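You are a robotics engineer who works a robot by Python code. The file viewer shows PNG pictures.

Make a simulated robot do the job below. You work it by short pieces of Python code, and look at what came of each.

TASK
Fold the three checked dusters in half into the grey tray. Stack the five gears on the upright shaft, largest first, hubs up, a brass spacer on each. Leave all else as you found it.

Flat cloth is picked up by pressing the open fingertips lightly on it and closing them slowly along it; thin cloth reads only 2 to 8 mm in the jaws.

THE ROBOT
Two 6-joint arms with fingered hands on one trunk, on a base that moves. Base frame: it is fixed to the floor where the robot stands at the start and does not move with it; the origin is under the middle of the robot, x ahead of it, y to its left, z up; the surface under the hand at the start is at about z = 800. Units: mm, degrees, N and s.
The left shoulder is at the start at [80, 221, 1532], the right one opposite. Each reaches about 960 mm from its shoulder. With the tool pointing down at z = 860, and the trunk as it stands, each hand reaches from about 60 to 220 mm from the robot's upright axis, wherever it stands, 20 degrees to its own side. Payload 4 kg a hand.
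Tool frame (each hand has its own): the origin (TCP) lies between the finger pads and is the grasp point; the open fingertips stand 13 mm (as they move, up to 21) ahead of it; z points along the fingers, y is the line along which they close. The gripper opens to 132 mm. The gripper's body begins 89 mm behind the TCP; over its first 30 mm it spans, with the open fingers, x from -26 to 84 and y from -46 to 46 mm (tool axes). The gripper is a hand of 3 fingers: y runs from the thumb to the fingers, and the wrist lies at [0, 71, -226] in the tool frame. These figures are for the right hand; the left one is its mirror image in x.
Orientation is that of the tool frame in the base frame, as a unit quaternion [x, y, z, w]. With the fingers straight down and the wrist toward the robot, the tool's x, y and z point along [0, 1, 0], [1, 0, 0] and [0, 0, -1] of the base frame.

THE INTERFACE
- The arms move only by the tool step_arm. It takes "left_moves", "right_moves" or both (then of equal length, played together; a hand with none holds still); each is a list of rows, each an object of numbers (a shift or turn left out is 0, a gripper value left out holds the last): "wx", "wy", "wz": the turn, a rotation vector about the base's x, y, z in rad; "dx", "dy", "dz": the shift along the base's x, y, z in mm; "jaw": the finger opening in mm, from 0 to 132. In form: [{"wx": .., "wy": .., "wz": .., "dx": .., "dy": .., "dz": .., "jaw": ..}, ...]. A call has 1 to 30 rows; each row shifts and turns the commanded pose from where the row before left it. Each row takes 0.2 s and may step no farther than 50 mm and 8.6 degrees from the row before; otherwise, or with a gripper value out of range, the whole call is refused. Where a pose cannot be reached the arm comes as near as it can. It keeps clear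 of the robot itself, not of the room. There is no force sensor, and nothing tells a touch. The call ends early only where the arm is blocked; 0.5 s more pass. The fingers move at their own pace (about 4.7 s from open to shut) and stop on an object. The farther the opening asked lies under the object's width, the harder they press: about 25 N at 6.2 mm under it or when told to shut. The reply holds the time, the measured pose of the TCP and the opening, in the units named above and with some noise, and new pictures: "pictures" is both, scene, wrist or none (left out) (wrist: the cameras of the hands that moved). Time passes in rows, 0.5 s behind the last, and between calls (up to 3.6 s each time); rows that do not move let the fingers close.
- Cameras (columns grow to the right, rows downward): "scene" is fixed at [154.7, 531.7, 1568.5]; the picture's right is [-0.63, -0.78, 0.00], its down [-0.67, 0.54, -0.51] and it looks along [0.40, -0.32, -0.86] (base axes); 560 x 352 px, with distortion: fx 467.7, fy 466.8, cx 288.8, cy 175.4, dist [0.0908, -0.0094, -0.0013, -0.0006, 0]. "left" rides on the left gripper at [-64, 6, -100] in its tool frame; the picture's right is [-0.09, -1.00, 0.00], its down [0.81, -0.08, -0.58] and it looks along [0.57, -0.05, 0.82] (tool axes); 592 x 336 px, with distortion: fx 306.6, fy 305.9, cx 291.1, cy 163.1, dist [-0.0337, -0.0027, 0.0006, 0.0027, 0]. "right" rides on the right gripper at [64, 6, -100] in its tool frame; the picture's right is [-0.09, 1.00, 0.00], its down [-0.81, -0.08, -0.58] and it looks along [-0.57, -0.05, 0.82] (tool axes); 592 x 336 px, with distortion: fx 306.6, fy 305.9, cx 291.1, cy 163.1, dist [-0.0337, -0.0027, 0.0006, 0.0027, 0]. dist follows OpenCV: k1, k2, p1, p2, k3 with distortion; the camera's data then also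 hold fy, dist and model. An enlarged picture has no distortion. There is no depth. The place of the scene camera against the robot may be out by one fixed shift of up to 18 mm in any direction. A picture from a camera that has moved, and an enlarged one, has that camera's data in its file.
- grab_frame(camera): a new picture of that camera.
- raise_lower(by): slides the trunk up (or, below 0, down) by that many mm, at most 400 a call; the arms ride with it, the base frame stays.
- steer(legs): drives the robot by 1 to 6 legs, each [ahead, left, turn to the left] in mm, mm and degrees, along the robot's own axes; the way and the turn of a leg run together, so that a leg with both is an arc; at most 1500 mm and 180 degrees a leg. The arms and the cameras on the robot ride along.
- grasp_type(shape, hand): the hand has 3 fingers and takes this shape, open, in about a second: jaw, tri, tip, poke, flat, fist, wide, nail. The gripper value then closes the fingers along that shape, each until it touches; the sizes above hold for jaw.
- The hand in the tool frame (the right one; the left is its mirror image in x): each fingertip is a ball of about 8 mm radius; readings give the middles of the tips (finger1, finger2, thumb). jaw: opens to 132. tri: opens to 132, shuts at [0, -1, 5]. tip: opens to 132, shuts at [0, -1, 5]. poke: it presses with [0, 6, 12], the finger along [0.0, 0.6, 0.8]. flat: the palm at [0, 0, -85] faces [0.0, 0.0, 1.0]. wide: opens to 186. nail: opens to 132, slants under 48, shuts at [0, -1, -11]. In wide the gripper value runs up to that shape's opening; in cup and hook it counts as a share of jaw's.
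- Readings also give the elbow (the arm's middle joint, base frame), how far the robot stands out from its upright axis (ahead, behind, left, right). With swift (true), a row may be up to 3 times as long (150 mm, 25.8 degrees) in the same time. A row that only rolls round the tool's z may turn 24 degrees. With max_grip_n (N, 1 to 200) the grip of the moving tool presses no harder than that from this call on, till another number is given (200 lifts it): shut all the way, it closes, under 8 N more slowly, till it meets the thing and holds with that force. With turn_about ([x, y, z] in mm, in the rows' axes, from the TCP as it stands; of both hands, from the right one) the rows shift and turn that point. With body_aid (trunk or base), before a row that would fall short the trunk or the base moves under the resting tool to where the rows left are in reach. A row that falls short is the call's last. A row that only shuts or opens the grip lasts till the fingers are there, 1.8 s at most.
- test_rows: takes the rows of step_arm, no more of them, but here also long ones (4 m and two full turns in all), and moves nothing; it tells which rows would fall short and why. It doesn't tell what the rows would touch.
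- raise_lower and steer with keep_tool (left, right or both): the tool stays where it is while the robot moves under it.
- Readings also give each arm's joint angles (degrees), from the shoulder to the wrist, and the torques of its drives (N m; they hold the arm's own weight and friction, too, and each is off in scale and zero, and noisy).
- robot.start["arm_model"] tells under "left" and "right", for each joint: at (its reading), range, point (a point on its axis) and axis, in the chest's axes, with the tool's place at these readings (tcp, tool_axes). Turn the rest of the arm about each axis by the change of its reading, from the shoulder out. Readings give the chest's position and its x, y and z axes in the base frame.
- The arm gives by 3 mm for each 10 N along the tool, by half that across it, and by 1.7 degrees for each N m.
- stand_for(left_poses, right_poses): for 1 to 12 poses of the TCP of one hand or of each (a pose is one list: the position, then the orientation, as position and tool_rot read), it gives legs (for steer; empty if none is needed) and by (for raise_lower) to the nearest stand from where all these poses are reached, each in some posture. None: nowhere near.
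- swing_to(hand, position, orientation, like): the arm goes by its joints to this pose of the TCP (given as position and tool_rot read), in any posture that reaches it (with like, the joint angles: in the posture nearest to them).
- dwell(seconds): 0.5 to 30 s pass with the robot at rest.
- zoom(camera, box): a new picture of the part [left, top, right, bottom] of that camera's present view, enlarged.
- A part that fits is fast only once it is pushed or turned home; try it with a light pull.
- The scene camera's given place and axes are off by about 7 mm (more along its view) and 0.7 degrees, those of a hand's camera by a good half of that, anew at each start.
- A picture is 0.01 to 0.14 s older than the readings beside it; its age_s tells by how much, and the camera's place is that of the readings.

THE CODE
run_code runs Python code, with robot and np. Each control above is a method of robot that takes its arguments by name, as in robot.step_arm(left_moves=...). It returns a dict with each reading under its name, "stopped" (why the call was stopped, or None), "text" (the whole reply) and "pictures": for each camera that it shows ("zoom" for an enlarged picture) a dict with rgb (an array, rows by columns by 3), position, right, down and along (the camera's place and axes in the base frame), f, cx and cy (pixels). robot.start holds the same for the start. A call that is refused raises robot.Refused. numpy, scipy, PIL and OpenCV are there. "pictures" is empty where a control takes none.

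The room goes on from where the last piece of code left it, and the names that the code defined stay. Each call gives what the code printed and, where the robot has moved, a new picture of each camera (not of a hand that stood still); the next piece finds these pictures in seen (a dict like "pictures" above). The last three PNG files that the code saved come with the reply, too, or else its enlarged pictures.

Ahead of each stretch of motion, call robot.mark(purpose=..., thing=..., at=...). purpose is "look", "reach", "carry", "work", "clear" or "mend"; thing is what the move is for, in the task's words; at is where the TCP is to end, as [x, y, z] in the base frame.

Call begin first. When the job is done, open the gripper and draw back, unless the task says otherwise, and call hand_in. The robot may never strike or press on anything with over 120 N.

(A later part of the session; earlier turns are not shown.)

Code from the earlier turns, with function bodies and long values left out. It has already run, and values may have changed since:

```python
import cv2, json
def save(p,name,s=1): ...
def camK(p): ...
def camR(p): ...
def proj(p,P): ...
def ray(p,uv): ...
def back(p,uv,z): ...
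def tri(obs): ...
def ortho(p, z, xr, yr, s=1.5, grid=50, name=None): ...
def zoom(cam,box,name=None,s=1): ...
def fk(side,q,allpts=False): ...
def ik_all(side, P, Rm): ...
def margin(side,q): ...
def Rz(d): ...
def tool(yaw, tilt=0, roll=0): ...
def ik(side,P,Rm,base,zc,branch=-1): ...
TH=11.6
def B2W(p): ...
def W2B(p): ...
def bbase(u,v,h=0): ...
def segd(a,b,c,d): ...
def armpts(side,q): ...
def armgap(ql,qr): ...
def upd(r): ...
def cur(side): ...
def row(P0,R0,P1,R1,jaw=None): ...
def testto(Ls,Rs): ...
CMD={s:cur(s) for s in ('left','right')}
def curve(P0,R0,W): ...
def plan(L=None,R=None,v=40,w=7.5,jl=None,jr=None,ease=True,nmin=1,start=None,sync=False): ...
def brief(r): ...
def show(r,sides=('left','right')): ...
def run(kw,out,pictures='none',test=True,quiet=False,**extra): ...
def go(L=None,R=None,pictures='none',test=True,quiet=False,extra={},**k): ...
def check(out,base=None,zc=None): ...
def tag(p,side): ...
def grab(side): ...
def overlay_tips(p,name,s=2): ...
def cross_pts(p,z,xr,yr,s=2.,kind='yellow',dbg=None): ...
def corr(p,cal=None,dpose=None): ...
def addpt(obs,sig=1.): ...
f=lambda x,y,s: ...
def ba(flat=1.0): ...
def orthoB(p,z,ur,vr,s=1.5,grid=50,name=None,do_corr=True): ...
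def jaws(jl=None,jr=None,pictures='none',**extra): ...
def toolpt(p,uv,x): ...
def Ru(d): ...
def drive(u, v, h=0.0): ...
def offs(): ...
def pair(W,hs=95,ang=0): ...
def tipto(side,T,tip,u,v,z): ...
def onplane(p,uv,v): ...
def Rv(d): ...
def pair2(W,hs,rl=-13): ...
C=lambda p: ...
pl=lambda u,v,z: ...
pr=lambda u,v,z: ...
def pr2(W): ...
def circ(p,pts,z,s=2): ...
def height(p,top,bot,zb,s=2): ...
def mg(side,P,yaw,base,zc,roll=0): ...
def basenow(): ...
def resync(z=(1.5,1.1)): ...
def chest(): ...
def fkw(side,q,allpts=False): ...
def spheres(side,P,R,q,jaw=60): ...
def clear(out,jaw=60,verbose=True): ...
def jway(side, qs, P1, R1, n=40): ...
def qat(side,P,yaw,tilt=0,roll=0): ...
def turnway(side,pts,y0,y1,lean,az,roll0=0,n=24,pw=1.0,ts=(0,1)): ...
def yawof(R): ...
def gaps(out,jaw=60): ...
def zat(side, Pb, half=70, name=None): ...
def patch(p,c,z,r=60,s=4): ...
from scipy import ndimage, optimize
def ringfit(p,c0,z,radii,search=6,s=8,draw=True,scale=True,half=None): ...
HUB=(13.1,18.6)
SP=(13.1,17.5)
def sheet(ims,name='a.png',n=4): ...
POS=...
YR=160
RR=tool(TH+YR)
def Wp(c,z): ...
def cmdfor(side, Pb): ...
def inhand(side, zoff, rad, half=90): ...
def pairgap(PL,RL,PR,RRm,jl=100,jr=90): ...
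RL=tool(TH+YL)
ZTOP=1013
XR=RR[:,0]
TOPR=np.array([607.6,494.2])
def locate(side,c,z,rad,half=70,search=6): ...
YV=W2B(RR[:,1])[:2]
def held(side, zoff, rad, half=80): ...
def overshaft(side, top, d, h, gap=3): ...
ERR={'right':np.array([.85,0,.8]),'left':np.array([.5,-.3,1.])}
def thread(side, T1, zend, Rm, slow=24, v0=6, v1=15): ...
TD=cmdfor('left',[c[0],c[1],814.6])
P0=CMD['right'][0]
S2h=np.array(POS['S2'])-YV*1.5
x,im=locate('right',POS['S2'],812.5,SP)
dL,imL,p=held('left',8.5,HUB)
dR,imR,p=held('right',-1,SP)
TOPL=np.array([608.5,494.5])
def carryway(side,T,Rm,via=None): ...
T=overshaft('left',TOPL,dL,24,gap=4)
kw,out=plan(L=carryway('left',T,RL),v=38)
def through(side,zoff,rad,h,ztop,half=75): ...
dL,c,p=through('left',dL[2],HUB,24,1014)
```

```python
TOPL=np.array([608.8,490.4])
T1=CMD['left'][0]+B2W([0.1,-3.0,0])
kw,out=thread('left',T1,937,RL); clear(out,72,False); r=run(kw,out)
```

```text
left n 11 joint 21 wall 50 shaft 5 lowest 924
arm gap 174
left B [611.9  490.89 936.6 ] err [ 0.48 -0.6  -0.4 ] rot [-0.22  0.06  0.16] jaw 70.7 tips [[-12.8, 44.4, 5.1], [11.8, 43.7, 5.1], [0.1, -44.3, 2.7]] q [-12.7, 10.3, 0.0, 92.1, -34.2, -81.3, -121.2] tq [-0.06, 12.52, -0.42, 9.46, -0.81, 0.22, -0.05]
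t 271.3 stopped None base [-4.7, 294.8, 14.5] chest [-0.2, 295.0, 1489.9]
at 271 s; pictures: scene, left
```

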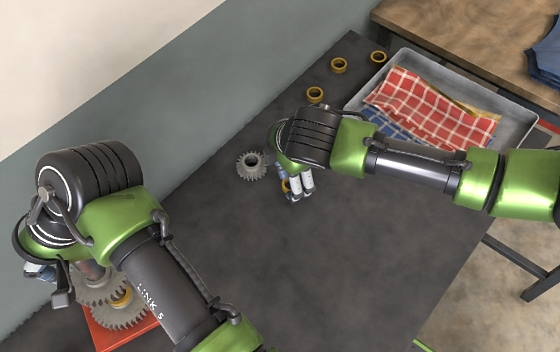

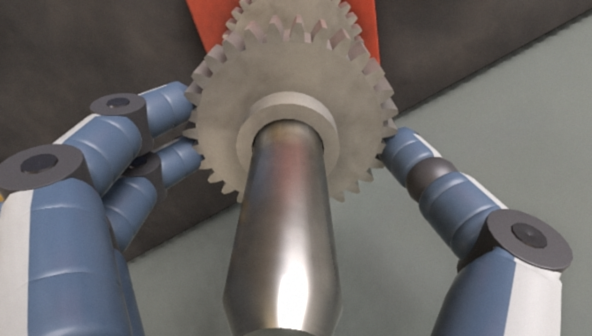

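```python
robot.mark(purpose='clear',thing='second largest gear',at=[float(x) for x in CMD['left'][0]])
r=jaws(jl=[84]); save(grab('left'),'l.png')
XL=-RL[:,0]; PARK=Wp((545,760),900)
print(pairgap(PARK,RL,B2W([611,493,936]),RR),pairgap(PARK,RL,B2W([611,493,1030]),RR))
def both(pl,pr,dl=0,dr=0):
    # play two separately timed plans together, each after its own delay
    kw={};out={}; n=max(len(pl[0]['left_moves'])+dl,len(pr[0]['right_moves'])+dr)
    for s,(k,o),dd in (('left',pl,dl),('right',pr,dr)):
        rows=k[s+'_moves']; m=n-len(rows)-dd; P,Q=o[s]
        kw[s+'_moves']=[{'dz':0.}]*dd+rows+[{'dz':0.}]*m
        out[s]=(np.concatenate([[P[0]]]*dd+[P]+[[P[-1]]]*m),np.concatenate([[Q[0]]]*dd+[Q]+[[Q[-1]]]*m))
    return kw,out
T=overshaft('right',TOPR,dR,13)
pl=plan(L=[(CMD['left'][0]+XL*55,RL),(PARK,RL)],v=42,jl=lambda t:84-14*t)
pr=plan(R=carryway('right',T,RR),v=42)
kw,out=both(pl,pr); clear(out,70,False); gaps(out)
```

```text
left B [611.49 491.38 936.4 ] err [-0.02 -0.2  -0.6 ] rot [-0.11  0.03  0.16] jaw 82.6 tips [[-11.8, 48.7, 6.0], [11.9, 50.0, 5.7], [0.0, -49.9, 4.4]] q [-12.6, 10.2, 0.0, 92.0, -34.1, -81.2, -121.1] tq [-0.6, 11.62, -0.32, 8.09, -0.24, 0.33, 0.03]
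t 272.3 stopped None base [-4.7, 294.8, 14.5] chest [-0.9, 294.9, 1489.9]
(72, np.int64(15), np.int64(15), array([ 499.,  706., 1126.]), array([ 544.,  517., 1162.])) (109, np.int64(15), np.int64(15), array([ 499.,  706., 1126.]), array([ 544.,  517., 1256.]))
left n 15 joint 18 wall 50 shaft 5 lowest 887
right n 15 joint 24 wall 33 shaft 23 lowest 802
arm gap 108
[(173, 15, 15), (172, 15, 15), (172, 15, 15), (178, 15, 15), (177, 15, 15), (170, 15, 15), (164, 15, 15), (162, 15, 15), (172, 15, 15), (185, 19, 15), (187, 19, 15), (179, 19, 15), (161, 15, 15), (133, 15, 15), (117, 15, 15), (108, 15, 15)]
at 272 s; pictures: scene, left, l.png
```

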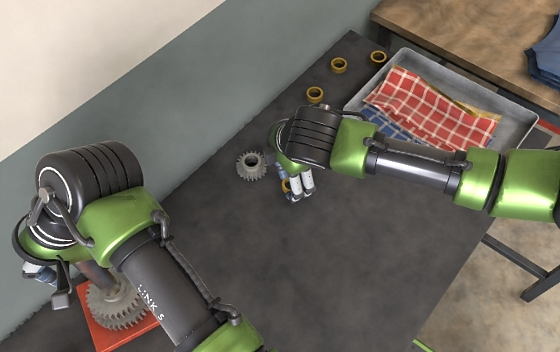

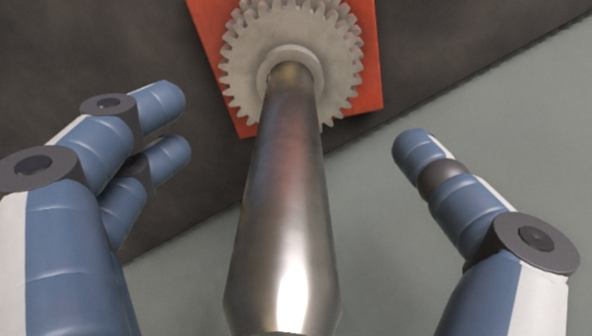

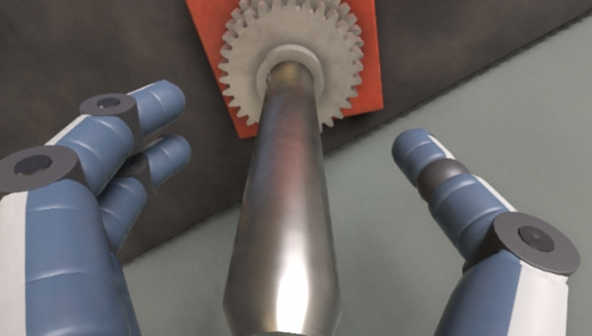

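```python
robot.mark(purpose='carry',thing='brass spacer onto the shaft',at=[float(T[0]),float(T[1]),937.])
r=run(kw,out)
dR,c,p=through('right',dR[2],SP,13,ZTOP)
```

```text
left B [544.58 759.71 899.4 ] err [-0.35 -0.36 -0.6 ] rot [-0.22  0.06  0.16] jaw 69.7 tips [[-11.7, 43.1, 4.9], [11.8, 42.5, 4.8], [0.5, -43.5, 4.5]] q [24.3, 5.6, 0.0, 91.8, -16.6, -60.8, -153.6] tq [-1.53, 9.43, -0.61, 8.61, -0.17, 0.47, 0.09]
right B [ 610.92  494.56 1029.3 ] err [-1.14  0.61 -0.95] rot [0.01 0.16 0.12] jaw 28.9 tips [[12.5, 21.8, 4.2], [-11.5, 19.7, 4.3], [0.1, -21.6, 2.9]] q [-45.4, 36.6, 0.0, 67.3, -36.6, -87.2, -115.5] tq [-0.52, 15.06, -0.33, 7.33, -0.56, 0.25, -0.01]
t 276.6 stopped None base [-4.7, 294.8, 14.5] chest [-1.0, 297.3, 1489.9]
in hand [-2.61  0.4  -1.47] bore [ 608.31  494.96 1027.83] underside over tip 1.8
at 277 s; pictures: scene, right, left, a.png
```

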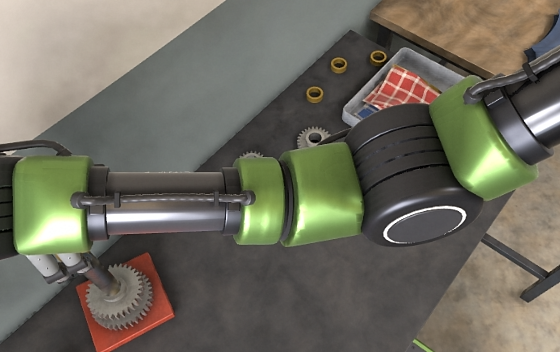

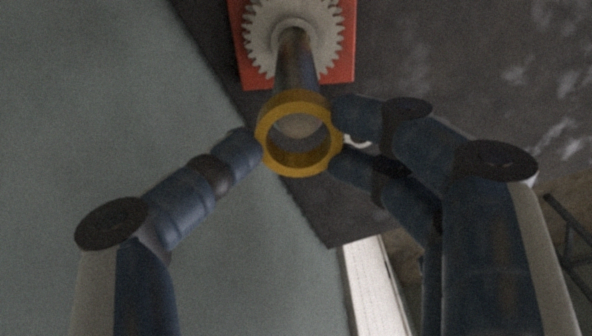

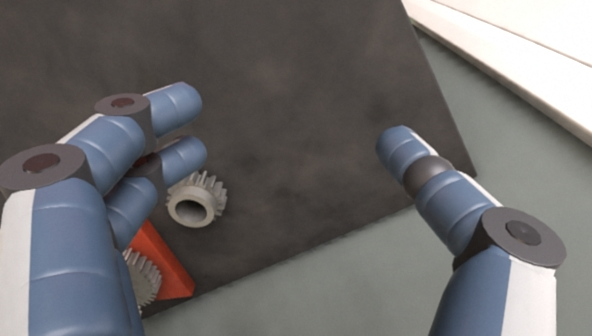

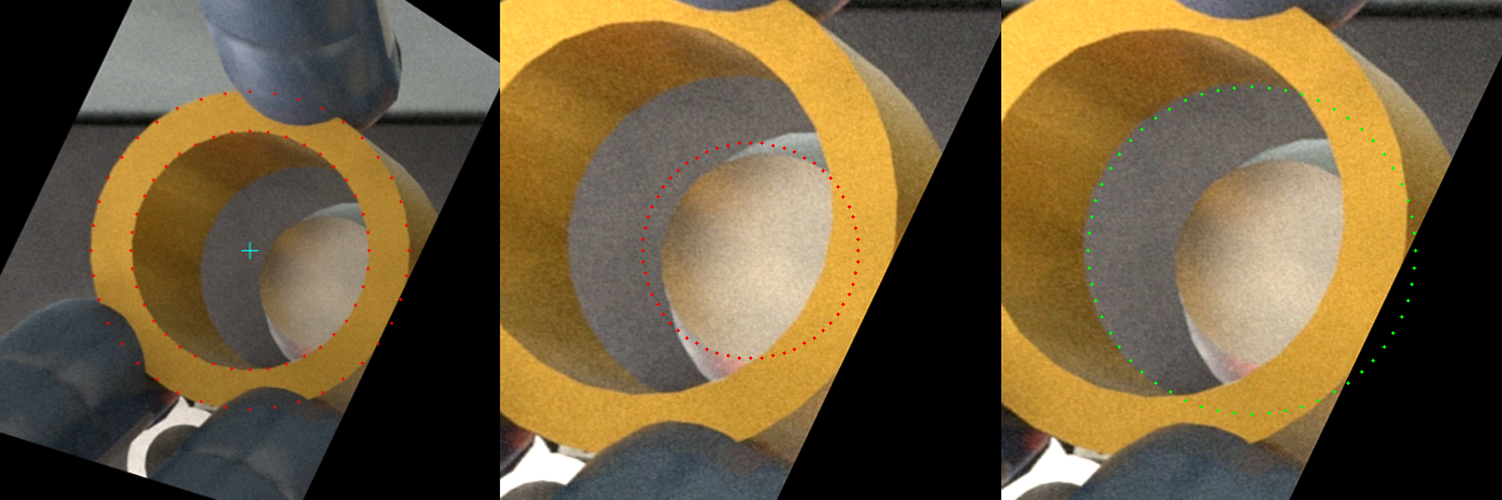

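```python
TOPR=np.array([607.4,493.6]); ERR['right']=np.array([1.1,-.4,1.])
T1=CMD['right'][0]+B2W([-0.9,-1.6,0])
kw,out=thread('right',T1,937,RR); r=run(kw,out)
```

```text
right B [610.13 493.19 936.7 ] err [-1.08  0.85 -0.3 ] rot [0.01 0.16 0.12] jaw 29.9 tips [[12.5, 21.8, 4.2], [-11.9, 19.9, 4.1], [-0.1, -20.8, 3.2]] q [-45.4, 36.3, 0.0, 52.4, -38.1, -75.0, -106.1] tq [-0.42, 14.36, -0.55, 6.87, -0.54, -0.2, -0.24]
t 279.5 stopped None base [-4.7, 294.8, 14.5] chest [-1.0, 297.5, 1489.9]
at 279 s; pictures: scene, right
```

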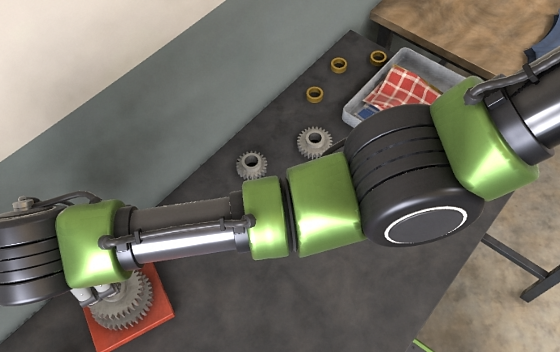

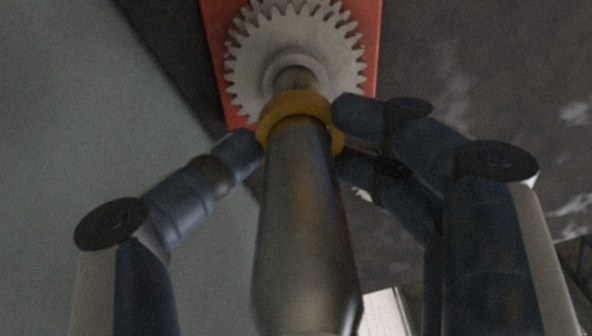

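```python
robot.mark(purpose='clear',thing='brass spacer',at=[float(x) for x in CMD['right'][0]])
r=jaws(jr=[52])
P0=CMD['right'][0]; Bh=np.array([567.,50.])-YV*1.5
kw,out=plan(R=[(P0+XR*50,RR),(Wp((575,260),910),RR),(Wp(Bh+[0,22],872),RR),(Wp(Bh,858)+ERR['right'],RR)],v=48,jr=lambda t:52+42*min(1,t*1.3))
clear(out,94,False); print(len(kw['right_moves']))
robot.mark(purpose='reach',thing='third gear',at=[float(x) for x in Wp(Bh,815)])
r=run(kw,out)
x,im=locate('right',POS['B'],823.5,HUB,80)
assert abs(x[2]-1)<.03 and np.linalg.norm(x[:2]-POS['B'])<5
c=x[:2]-YV*2
kw,out=plan(R=[(cmdfor('right',[c[0],c[1],814.6]),RR)],v=18,jr=85); r=run(kw,out)
r=jaws(jr=[45])
dR,im2,p=held('right',9,HUB); print('in hand',dR); sheet([im,im2])
```

```text
right B [610.03 493.21 935.6 ] err [-1.18  0.85 -1.4 ] rot [0.01 0.16 0.12] jaw 51.3 tips [[11.9, 32.3, 4.4], [-11.4, 32.5, 4.8], [-0.3, -34.2, 4.2]] q [-45.4, 36.4, 0.0, 52.0, -38.1, -74.9, -106.0] tq [-0.54, 15.64, -0.5, 6.69, -0.57, 0.23, -0.08]
t 280.6 stopped None base [-4.7, 294.8, 14.5] chest [-1.1, 297.3, 1489.9]
right n 13 joint 16 wall 27 shaft 6 lowest 846
arm gap 74
13
right B [568.62  48.76 858.4 ] err [-0.75 -0.27 -0.6 ] rot [0.01 0.16 0.12] jaw 95.2 tips [[12.2, 53.7, 6.2], [-11.9, 54.0, 6.1], [-0.4, -56.6, 4.7]] q [2.9, -4.0, 0.0, 95.6, -15.4, -54.5, -155.4] tq [-0.53, 5.41, -0.39, 7.28, -0.32, 0.52, 0.02]
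t 283.8 stopped None base [-4.7, 294.8, 14.5] chest [-1.4, 295.4, 1489.9]
found [566.66  51.1 ] scale 0.997
right B [568.29  50.15 815.  ] err [-0.93 -0.58 -0.2 ] rot [0.01 0.16 0.12] jaw 87.0 tips [[11.7, 50.7, 6.9], [-11.6, 50.5, 5.2], [-0.2, -51.9, 4.9]] q [2.6, -3.0, 0.0, 87.3, -17.4, -47.5, -152.3] tq [-0.1, 5.52, -0.26, 6.81, -0.36, 0.53, -0.01]
t 285.0 stopped None base [-4.7, 294.8, 14.5] chest [-1.4, 295.4, 1489.9]
right B [568.53  49.8  814.3 ] err [-0.63 -0.88 -0.9 ] rot [0.02 0.32 0.12] jaw 58.8 tips [[11.6, 38.5, 4.9], [-11.6, 38.1, 5.4], [-0.7, -37.9, 3.4]] q [2.7, -3.0, 0.0, 87.2, -17.3, -47.4, -152.4] tq [-0.79, 5.6, -0.15, 7.58, -0.09, 0.42, -0.06]
t 286.2 stopped None base [-4.7, 294.8, 14.5] chest [-0.8, 295.2, 1489.9]
in hand [-2.32  1.72  9.78]
at 286 s; pictures: scene, right, a.png
```

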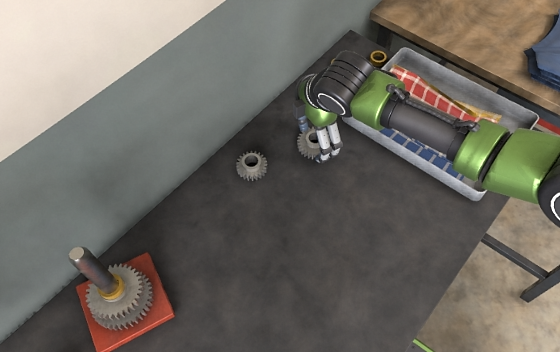

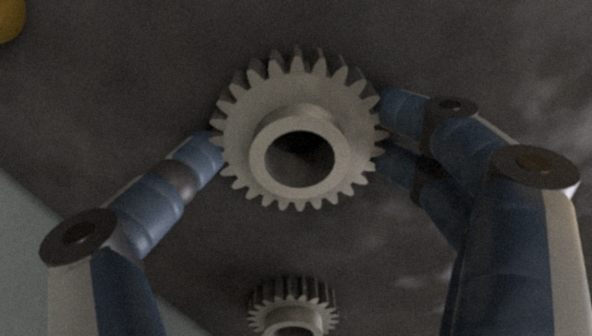

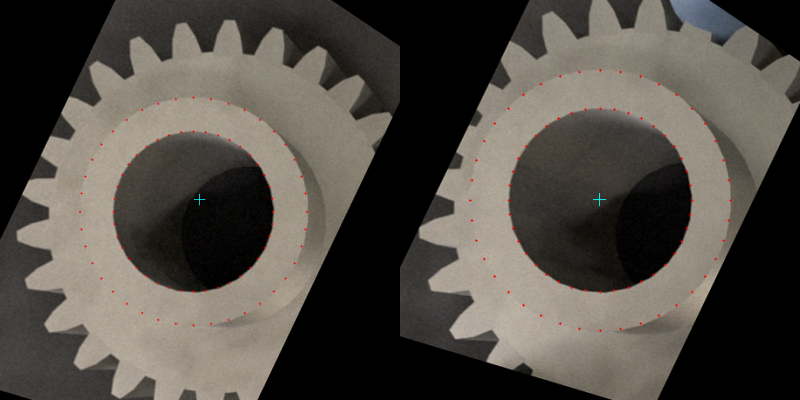

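```python
T=overshaft('right',TOPR,dR,24,gap=3.5)
kw,out=plan(R=carryway('right',T,RR),v=45); clear(out,60,False)
robot.mark(purpose='carry',thing='third gear onto the shaft',at=[float(T[0]),float(T[1]),937.])
r=run(kw,out)
dR,c,p=through('right',dR[2],HUB,24,ZTOP)
```

```text
right n 17 joint 17 wall 34 shaft 20 lowest 802
arm gap 110
right B [ 610.05  491.78 1031.3 ] err [-0.76  0.36 -0.42] rot [-0.07  0.09  0.12] jaw 58.8 tips [[11.6, 38.5, 4.9], [-11.6, 38.1, 5.4], [-0.7, -37.9, 3.4]] q [-45.4, 36.2, 0.0, 68.4, -36.6, -87.8, -116.0] tq [-1.12, 16.57, -0.51, 7.99, -0.7, 0.37, -0.04]
t 290.1 stopped None base [-4.7, 294.8, 14.5] chest [-0.7, 297.5, 1489.9]
in hand [-2.39  1.9   9.56] bore [ 607.66  493.68 1040.86] underside over tip 3.9
at 290 s; pictures: scene, right, a.png
```

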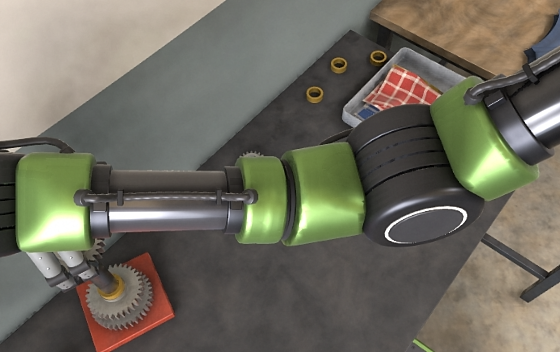

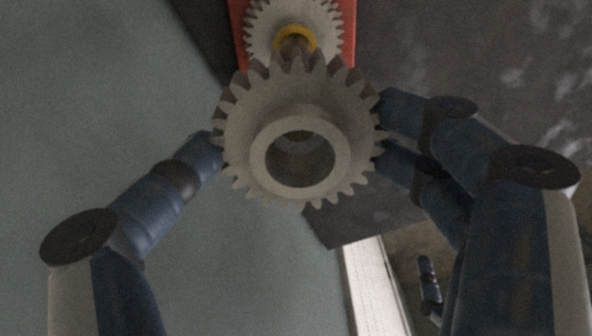

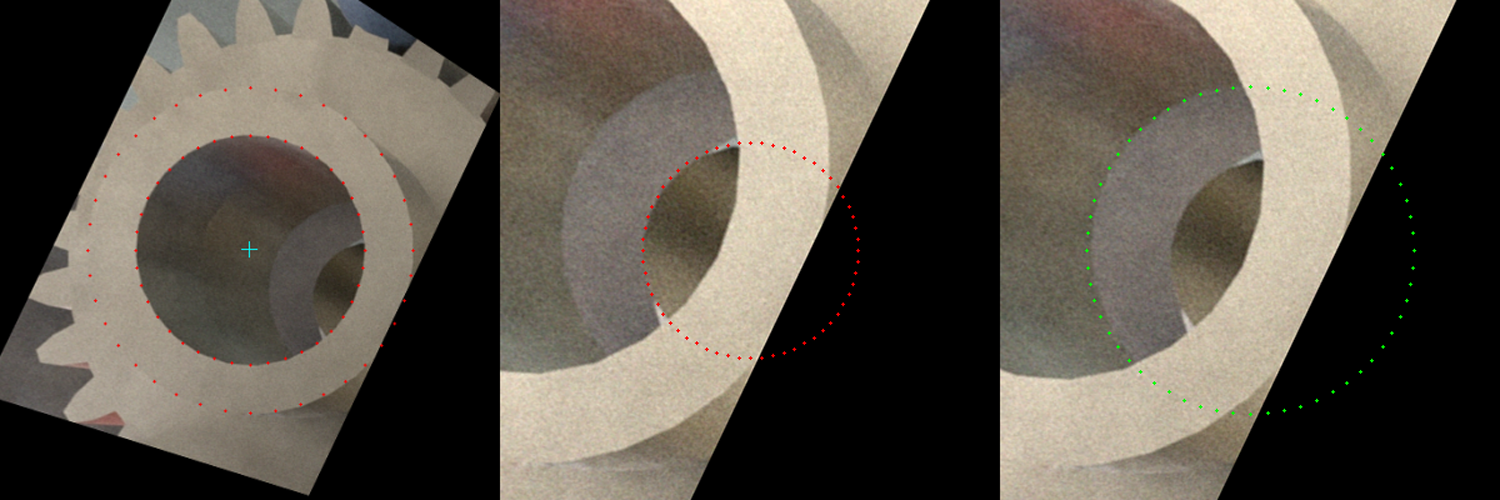

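```python
T1=CMD['right'][0]+B2W([-0.2,0.1,0])
kw,out=thread('right',T1,937,RR); r=run(kw,out)
def probe(c,yaw,roll=0,jaw=50,z=815):
    b,zc=basenow(); P=Wp(c,z); R=tool(TH+yaw,0,roll); q=ik('right',P,R,b,zc)
    if q is None: return None
    sp=spheres('right',P,R,q,jaw); X=W2B(np.array([c for c,r in sp])); r=np.array([r for c,r in sp])
    w=711-X[:,0]-r
    # tray as a box u 256..568, v -265..-35, top 842
    dd=np.maximum(0,np.c_[np.maximum(256-X[:,0],X[:,0]-568),np.maximum(-265-X[:,1],X[:,1]+35),X[:,2]-837]); t=np.linalg.norm(dd,axis=1)-r
    return int(margin('right',q)),int(w.min()),int(w.argmin()),int(t.min())
for n in ('S3','C','S4','S5'):
    print(n,[(y,probe(POS[n],y,jaw=82 if n=='C' else 50)) for y in (90,100,110,120,130,140,150,160)])
```

```text
right B [610.01 492.09 936.3 ] err [-0.65  0.6  -0.7 ] rot [0.01 0.16 0.12] jaw 58.8 tips [[11.6, 38.5, 4.9], [-11.6, 38.1, 5.4], [-0.7, -37.9, 3.4]] q [-45.3, 36.0, 0.0, 52.8, -38.0, -75.1, -106.3] tq [-0.49, 15.48, -0.35, 7.38, -0.78, -0.16, -0.18]
t 292.8 stopped None base [-4.7, 294.8, 14.5] chest [-0.8, 297.8, 1489.9]
S3 [(90, (39, 2, 15, 60)), (100, (45, 14, 15, 54)), (110, (51, 26, 15, 45)), (120, (56, 23, 9, 37)), (130, (46, 15, 9, 30)), (140, (33, 8, 9, 24)), (150, (18, 2, 9, 21)), (160, (2, -1, 9, 19))]
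C [(90, (24, 20, 15, 147)), (100, (29, 32, 15, 152)), (110, (34, 44, 15, 159)), (120, (40, 41, 9, 168)), (130, (46, 33, 9, 166)), (140, (52, 26, 6, 159)), (150, (52, 20, 6, 153)), (160, (40, 16, 6, 150))]
S4 [(90, (37, -9, 15, 67)), (100, (43, 3, 15, 59)), (110, (47, 15, 15, 51)), (120, (49, 11, 9, 45)), (130, (36, 3, 9, 39)), (140, (20, -2, 9, 34)), (150, (3, -8, 9, 31)), (160, (-1, -12, 9, 29))]
S5 [(90, (47, 45, 15, 13)), (100, (51, 57, 15, 5)), (110, (49, 69, 15, -2)), (120, (36, 65, 9, -8)), (130, (21, 58, 9, -11)), (140, (4, 51, 9, -11)), (150, (-2, 45, 9, -11)), (160, (15, 41, 9, -11))]
at 293 s; pictures: scene, right
```

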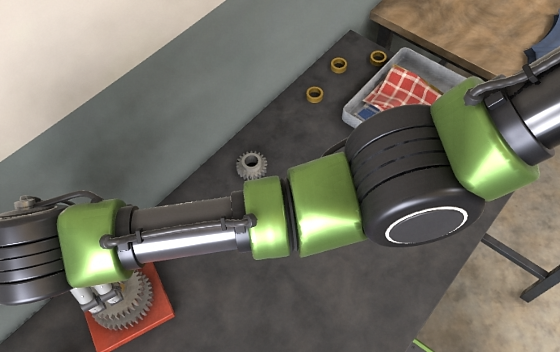

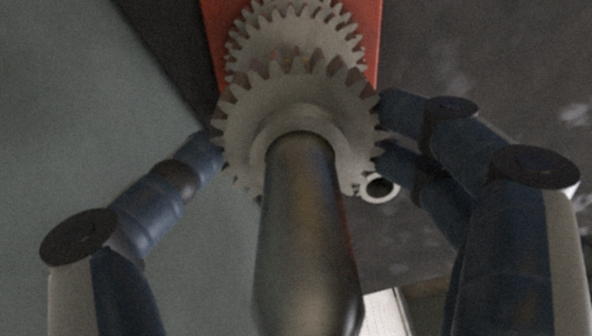

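```python
robot.mark(purpose='clear',thing='third gear',at=[float(x) for x in CMD['right'][0]])
r=jaws(jr=[73])
def tospacer(n,yaw,j0,off=(-2,0)):
    Rm=tool(TH+yaw); yv=W2B(Rm[:,1])[:2]; h=np.array(POS[n])+off-yv*2.5; P0=CMD['right'][0]
    mid=(W2B(P0+XR*50)[:2]+h)/2; mid[0]=min(mid[0],605)
    W=[(P0+XR*50,RR),(Wp(mid,max(905,(P0[2]+870)/2)),tool(TH+(YR+yaw)/2-4)),(Wp(h+[-5,25],866),Rm),(Wp(h,850)+ERR['right'],Rm)]
    kw,out=plan(R=W,v=48,jr=lambda t:j0+(50-j0)*np.clip((t-.25)/.5,0,1)); clear(out,52,False)
    robot.mark(purpose='reach',thing='brass spacer',at=[float(x) for x in Wp(h,815)])
    return kw,out,Rm,yv
def gripspacer(n,Rm,yv,jaw=46):
    x,im=locate('right',POS[n],812.5,SP,search=8)
    assert abs(x[2]-1)<.03 and np.linalg.norm(x[:2]-POS[n])<8
    c=x[:2]-yv*2.5
    kw,out=plan(R=[(cmdfor('right',[c[0],c[1],814.6]),Rm)],v=16,jr=jaw); r=run(kw,out)
    r=jaws(jr=[15])
    d,im2,p=held('right',-1,SP); print('in hand',d); sheet([im,im2]); return d
kw,out,Rm,yv=tospacer('S3',115,73); r=run(kw,out)
dR=gripspacer('S3',Rm,yv)
```

```text
right B [609.6  492.07 935.7 ] err [-1.05  0.5  -1.3 ] rot [0.01 0.16 0.12] jaw 71.4 tips [[12.0, 43.9, 5.1], [-12.0, 43.9, 5.2], [0.3, -44.6, 4.0]] q [-45.4, 36.1, 0.0, 52.5, -38.1, -75.0, -106.1] tq [-0.99, 14.46, -0.49, 7.07, -0.49, -0.05, -0.11]
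t 294.0 stopped None base [-4.7, 294.8, 14.5] chest [-1.0, 297.4, 1489.9]
right n 15 joint 31 wall 24 shaft 6 lowest 838
arm gap 74
right B [646.02 -54.1  850.2 ] err [-0.76 -0.49 -0.8 ] rot [-0.04  0.11  0.12] jaw 50.3 tips [[11.8, 33.2, 5.0], [-11.7, 33.2, 5.1], [0.0, -33.7, 3.4]] q [10.5, 14.9, 0.0, 71.3, -36.1, -66.6, -113.8] tq [-0.07, 10.53, -0.34, 6.62, -0.41, 0.2, -0.08]
t 297.6 stopped None base [-4.7, 294.8, 14.5] chest [-0.8, 295.3, 1489.9]
found [644.66 -47.77] scale 0.999
right B [645.8  -50.18 814.8 ] err [-0.65 -0.61 -0.6 ] rot [-0.07  0.22  0.12] jaw 45.2 tips [[11.6, 31.1, 4.6], [-12.2, 31.7, 5.0], [-0.7, -32.1, 3.8]] q [10.0, 16.4, 0.0, 63.2, -38.1, -61.6, -109.1] tq [-0.72, 10.56, -0.44, 6.67, -0.58, 0.22, 0.07]
t 298.9 stopped None base [-4.7, 294.8, 14.5] chest [-0.6, 295.3, 1489.9]
right B [645.62 -50.04 814.4 ] err [-0.85 -0.51 -1.  ] rot [0.07 0.14 0.12] jaw 28.9 tips [[11.5, 22.3, 5.4], [-11.9, 22.8, 5.3], [-0.2, -19.5, 2.4]] q [10.0, 16.3, 0.0, 63.2, -38.1, -61.6, -109.0] tq [-0.87, 10.28, -0.57, 7.42, -0.49, 0.13, -0.11]
t 300.0 stopped None base [-4.7, 294.8, 14.5] chest [-0.6, 295.3, 1489.9]
in hand [-2.04  4.73 -0.62]
at 300 s; pictures: scene, right, a.png
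```

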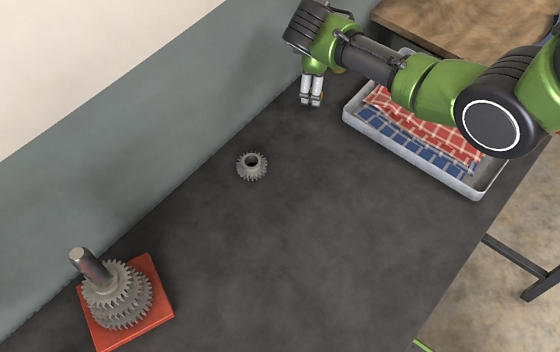

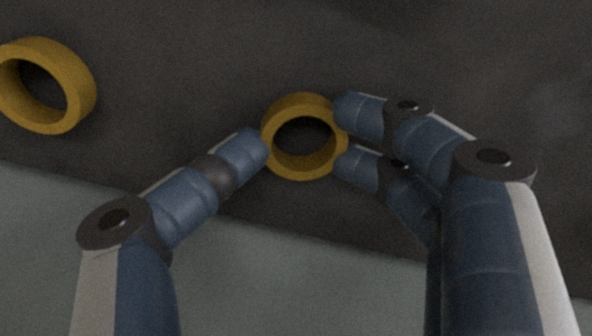

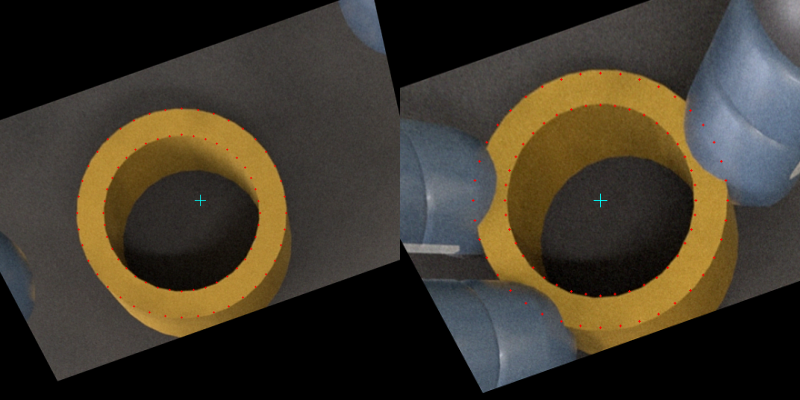

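```python
def carryspacer(d,yaw):
    d2=Rz(YR-yaw)@d; T=overshaft('right',TOPR,d2,13,gap=3.5); a=W2B(CMD['right'][0]); t=W2B(T); Rm=CMD['right'][1]
    e=np.array([-.1,-.995])
    W=[(B2W(a+[-3 if a[0]>620 else 1,0,40]),Rm),(B2W([600,a[1]+(t[1]-a[1])*.25,925]),tool(TH+yaw+(YR-yaw)*.3)),(B2W([595,a[1]+(t[1]-a[1])*.62,1000]),tool(TH+yaw+(YR-yaw)*.8)),
       (B2W(np.r_[t[:2]+e*55,t[2]+12]),RR),(B2W(np.r_[t[:2]+e*7,t[2]+10]),RR),(T,RR)]
    return plan(R=W,v=47),T,d2
(kw,out),T,dR=carryspacer(dR,115); clear(out,32,False)
robot.mark(purpose='carry',thing='brass spacer onto the shaft',at=[float(T[0]),float(T[1]),937.])
r=run(kw,out)
dR,c,p=through('right',dR[2],SP,13,ZTOP)
```

```text
right n 19 joint 23 wall 25 shaft 8 lowest 802
arm gap 110
right B [ 612.34  491.   1030.2 ] err [-0.82 -0.26 -0.92] rot [-0.47  0.2  -0.2 ] jaw 28.9 tips [[11.8, 21.6, 3.7], [-12.0, 21.9, 4.3], [0.8, -21.0, 4.0]] q [-45.2, 36.6, 0.0, 67.4, -36.7, -87.6, -115.8] tq [-0.93, 15.38, -0.53, 6.58, -0.49, 0.23, 0.04]
t 304.3 stopped None base [-4.7, 294.8, 14.5] chest [-1.1, 297.2, 1489.9]
in hand [-3.13  1.68 -0.53] bore [ 609.21  492.68 1029.67] underside over tip 3.7
at 304 s; pictures: scene, right, a.png
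```

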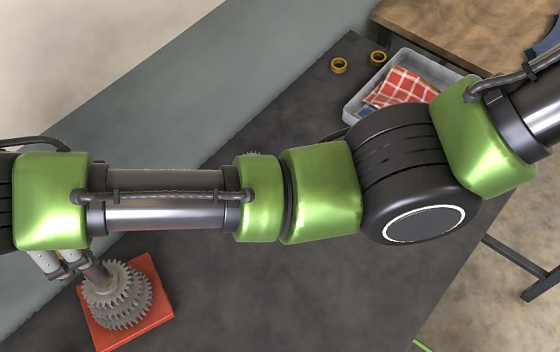

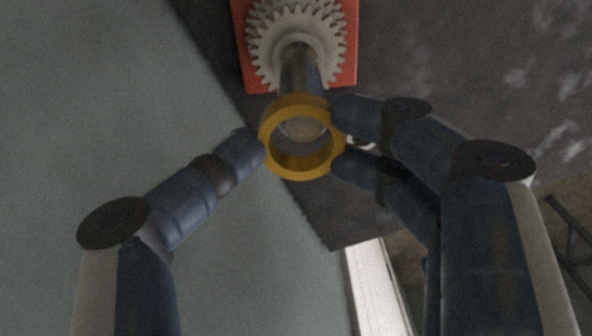

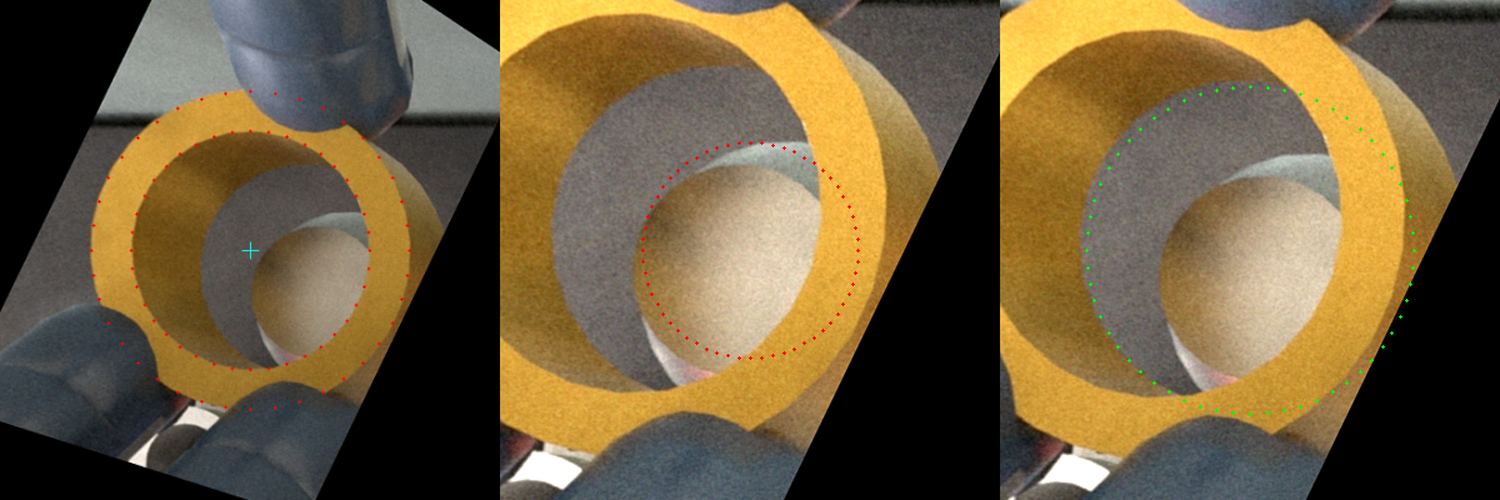

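```python
T1=CMD['right'][0]+B2W([-2.0,0.3,0])
kw,out=thread('right',T1,936.5,RR); r=run(kw,out)
```

```text
right B [610.2  492.05 936.1 ] err [-1.1   0.45 -0.4 ] rot [-0.22  0.26 -0.2 ] jaw 28.9 tips [[11.8, 21.6, 3.7], [-12.0, 21.9, 4.3], [0.8, -21.0, 4.0]] q [-45.4, 36.5, 0.0, 51.9, -38.2, -75.2, -106.0] tq [-0.75, 15.29, -0.37, 6.92, -0.6, 0.2, 0.01]
t 306.9 stopped None base [-4.7, 294.8, 14.5] chest [-1.0, 297.4, 1489.9]
at 307 s; pictures: scene, right
```

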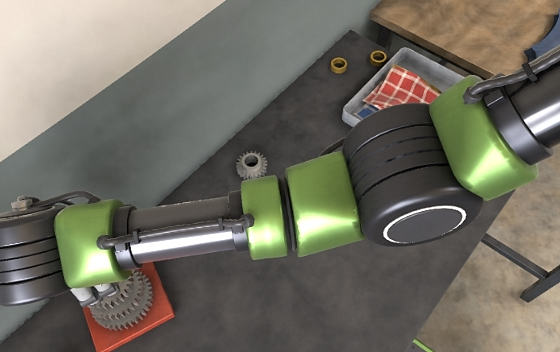

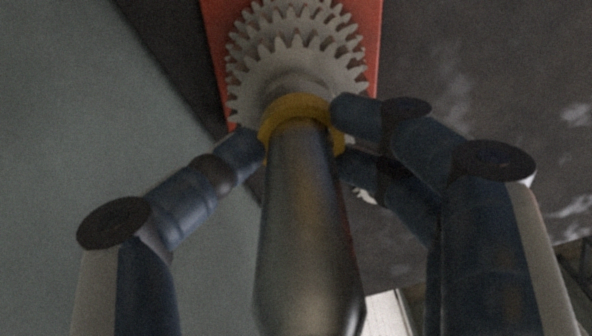

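```python
robot.mark(purpose='clear',thing='brass spacer',at=[float(x) for x in CMD['right'][0]])
r=jaws(jr=[52])
Rm=tool(TH+145); yv=W2B(Rm[:,1])[:2]
P0=CMD['right'][0]; Ch=np.array([626.5,172.])-yv*2.5
kw,out=plan(R=[(P0+XR*55,RR),(Wp((602,310),910),tool(TH+152)),(Wp(Ch+[-4,22],872),Rm),(Wp(Ch,858)+ERR['right'],Rm)],v=46,jr=lambda t:52+28*min(1,t*1.3))
clear(out,80,False); print(len(kw['right_moves']))
robot.mark(purpose='reach',thing='fourth gear',at=[float(x) for x in Wp(Ch,815)])
r=run(kw,out)
x,im=locate('right',POS['C'],823.5,HUB,80)
assert abs(x[2]-1)<.03 and np.linalg.norm(x[:2]-POS['C'])<6
c=x[:2]-yv*2.5
kw,out=plan(R=[(cmdfor('right',[c[0],c[1],814.6]),Rm)],v=18,jr=74); r=run(kw,out)
r=jaws(jr=[34])
dR,im2,p=held('right',9,HUB); print('in hand',dR); sheet([im,im2])
```

```text
right B [610.18 491.95 936.2 ] err [-1.1   0.35 -0.3 ] rot [-0.39  0.27 -0.2 ] jaw 52.0 tips [[12.7, 33.4, 5.8], [-12.6, 33.5, 4.4], [0.4, -35.4, 3.6]] q [-45.4, 36.5, 0.0, 51.9, -38.2, -75.2, -106.0] tq [-0.44, 14.93, -0.15, 6.96, -0.48, 0.07, -0.07]
t 308.2 stopped None base [-4.7, 294.8, 14.5] chest [-1.1, 297.3, 1489.9]
right n 11 joint 35 wall 22 shaft 5 lowest 846
arm gap 74
11
right B [628.34 169.62 858.4 ] err [-1.11 -0.57 -0.6 ] rot [0.1  0.48 0.14] jaw 80.2 tips [[12.0, 47.2, 6.4], [-11.8, 48.2, 5.2], [0.0, -49.4, 4.2]] q [-15.0, 10.1, 0.0, 79.2, -33.5, -66.7, -120.0] tq [-0.47, 8.67, -0.51, 7.12, -0.55, 0.33, -0.06]
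t 310.9 stopped None base [-4.7, 294.8, 14.5] chest [-1.0, 295.9, 1489.9]
found [626.68 171.24] scale 0.999
right B [629.26 170.14 815.1 ] err [-0.65 -0.13 -0.1 ] rot [0.   0.41 0.14] jaw 73.8 tips [[11.5, 44.1, 4.9], [-11.6, 45.0, 4.6], [0.2, -45.4, 3.9]] q [-15.1, 11.7, 0.0, 69.8, -35.9, -60.3, -114.9] tq [-0.75, 9.5, -0.81, 6.44, -0.58, 0.21, 0.02]
t 312.2 stopped None base [-4.7, 294.8, 14.5] chest [-0.9, 296.0, 1489.9]
right B [629.38 170.22 814.6 ] err [-0.55 -0.03 -0.6 ] rot [0.   0.41 0.14] jaw 49.0 tips [[12.3, 34.0, 5.2], [-11.8, 32.7, 5.5], [-0.7, -32.0, 3.6]] q [-15.0, 11.7, 0.0, 69.7, -35.9, -60.2, -114.8] tq [-0.78, 9.02, -0.4, 7.71, -0.55, 0.13, -0.13]
t 313.3 stopped None base [-4.7, 294.8, 14.5] chest [-0.5, 296.0, 1489.9]
in hand [-3.39  1.23  9.98]
at 313 s; pictures: scene, right, a.png
```

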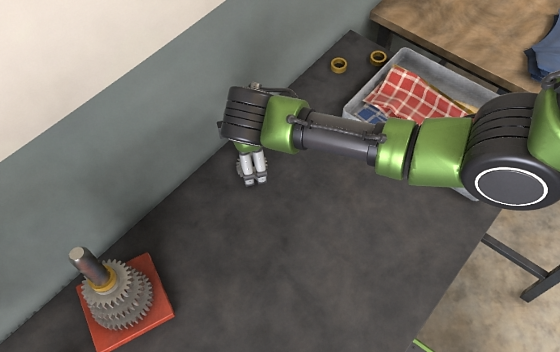

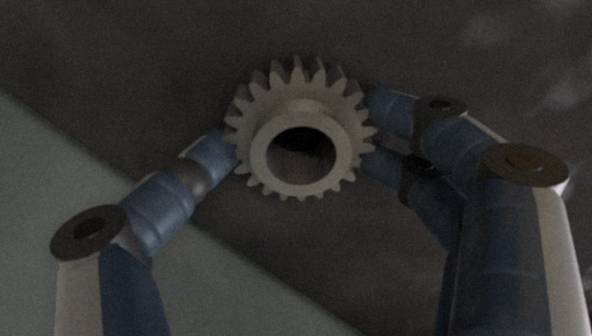

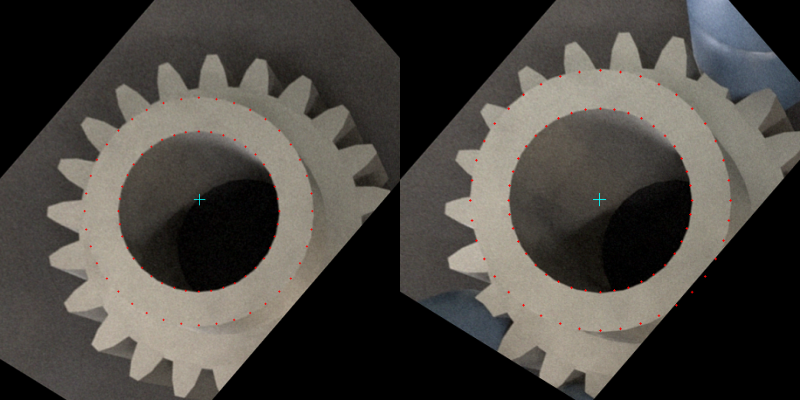

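```python
def stacktop(z0,r_):
    p=zat('scene',[611.2,495.3,z0-10],50); q=corr(p); g=ndimage.gaussian_filter(p['rgb'].astype(float),(1,1,0)); a=np.radians(np.arange(60,301,3)); best=[]
    for z in np.arange(z0-8,z0+8.1,.25):
        v=[]
        for rr in (r_-.35,r_+.35):
            uv=proj(q,np.array([B2W([611.2+rr*np.cos(t),495.3+rr*np.sin(t),z]) for t in a])); v.append(np.stack([ndimage.map_coordinates(g[...,k],[uv[:,1],uv[:,0]],order=1) for k in range(3)],1))
        best.append((np.sqrt(np.linalg.norm(v[0]-v[1],axis=1)).mean(),z))
    z=max(best)[1]; im=p['rgb'].copy()
    for t in a:
        uv=proj(q,B2W([611.2+r_*np.cos(t),495.3+r_*np.sin(t),z]))[0]; cv2.circle(im,(int(round(uv[0])),int(round(uv[1]))),1,(255,0,0),-1)
    save(im,'st.png',2); return z
ZS_=stacktop(923,17.5); print('stack top',ZS_)
d2=Rz(YR-145)@dR; T=overshaft('right',TOPR,d2,24,gap=3.5)
W=carryway('right',T,RR); W[0]=(W[0][0]+B2W([-2,0,0]),Rm); W[1]=(W[1][0]+B2W([-10,0,0]),tool(TH+155))
kw,out=plan(R=W,v=45); clear(out,52,False)
robot.mark(purpose='carry',thing='fourth gear onto the shaft',at=[float(T[0]),float(T[1]),938.])
r=run(kw,out)
dR,c,p=through('right',dR[2],HUB,24,ZTOP)
```

```text
stack top 923.25
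right n 14 joint 25 wall 22 shaft 16 lowest 802
arm gap 110
right B [ 611.23  493.07 1030.6 ] err [-0.83  0.23 -0.92] rot [-0.13  0.5  -0.2 ] jaw 49.0 tips [[12.3, 34.0, 5.2], [-11.8, 32.7, 5.5], [-0.7, -32.0, 3.6]] q [-45.3, 36.6, 0.0, 67.5, -36.5, -87.7, -115.6] tq [-0.87, 15.98, -0.28, 8.47, -0.56, 0.33, -0.03]
t 316.7 stopped None base [-4.7, 294.8, 14.5] chest [-0.8, 297.3, 1489.9]
in hand [-3.55  0.23 10.19] bore [ 607.68  493.3  1040.79] underside over tip 3.8
at 317 s; pictures: scene, right, st.png, a.png
```

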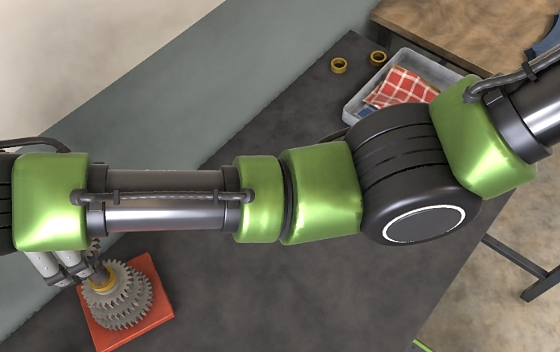

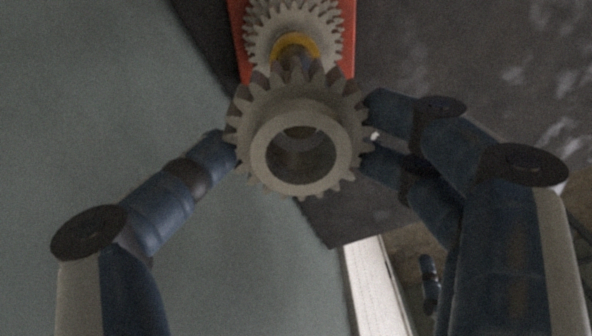

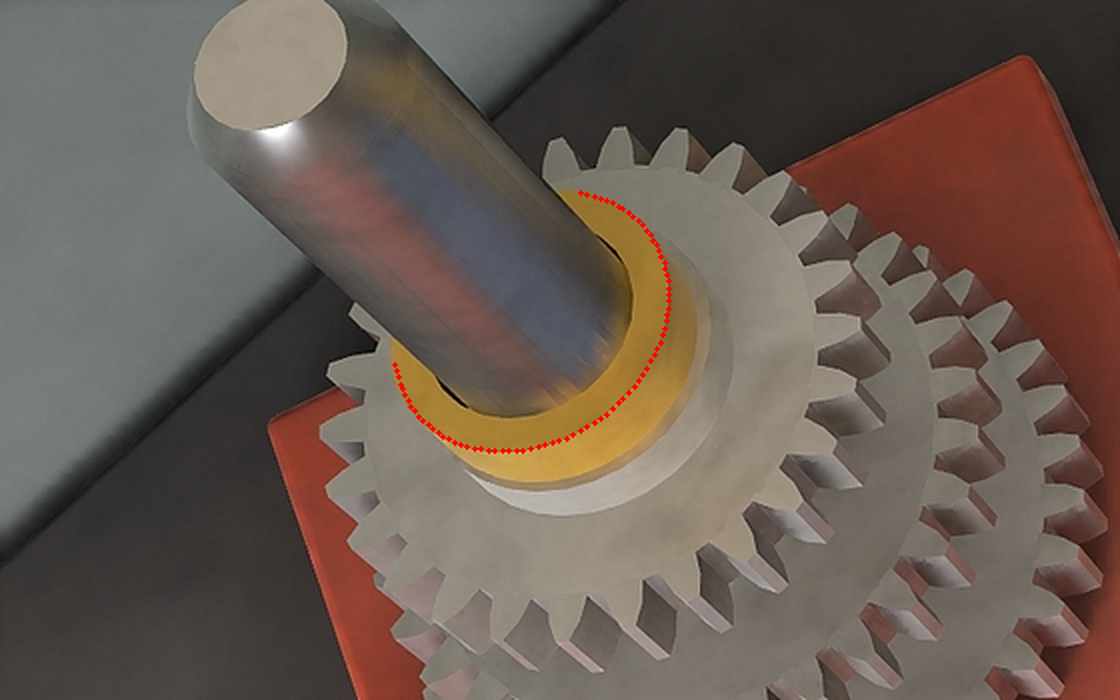

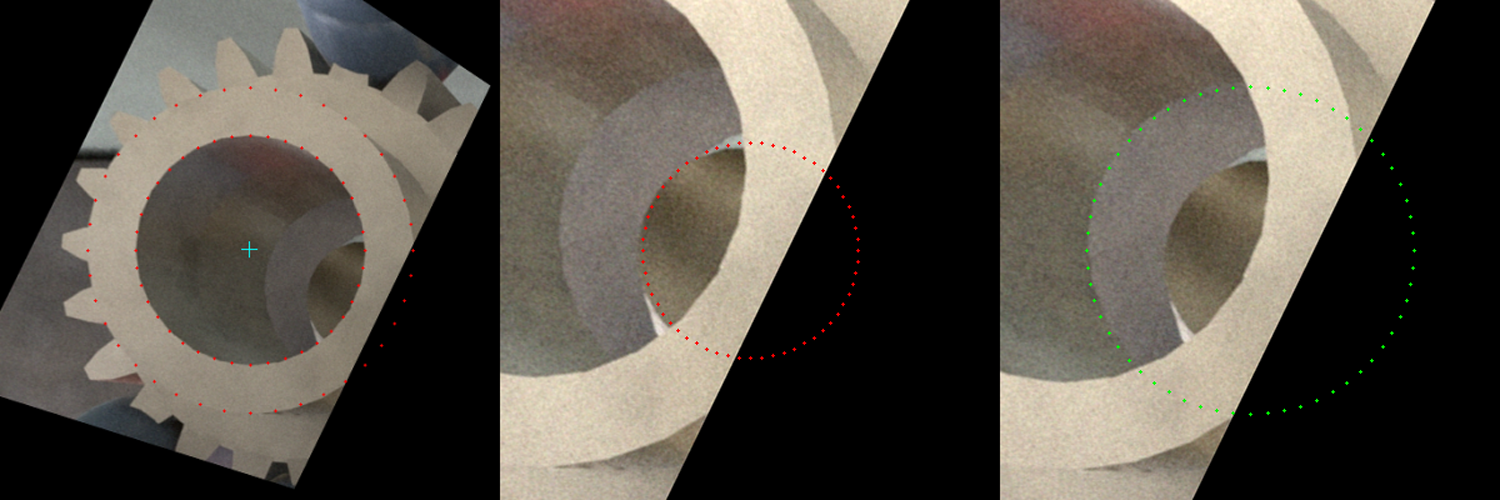

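```python
T1=CMD['right'][0]+B2W([-0.3,0.1,0])
kw,out=thread('right',T1,938.8,RR); r=run(kw,out)
d,im,p=held('right',10.2,HUB); print(d)
```

```text
right B [611.11 493.5  937.9 ] err [-0.71  0.59 -0.9 ] rot [-0.05  0.41 -0.2 ] jaw 49.3 tips [[12.3, 34.0, 5.2], [-11.8, 32.7, 5.5], [-0.7, -32.0, 3.6]] q [-45.3, 36.7, 0.0, 51.9, -37.8, -75.2, -106.1] tq [0.86, 16.36, -0.15, 7.54, -0.88, 0.1, -0.13]
t 319.5 stopped None base [-4.7, 294.8, 14.5] chest [-1.2, 297.6, 1489.9]
[-3.19  0.35 10.46]
at 319 s; pictures: scene, right, 524_zoom.png
```

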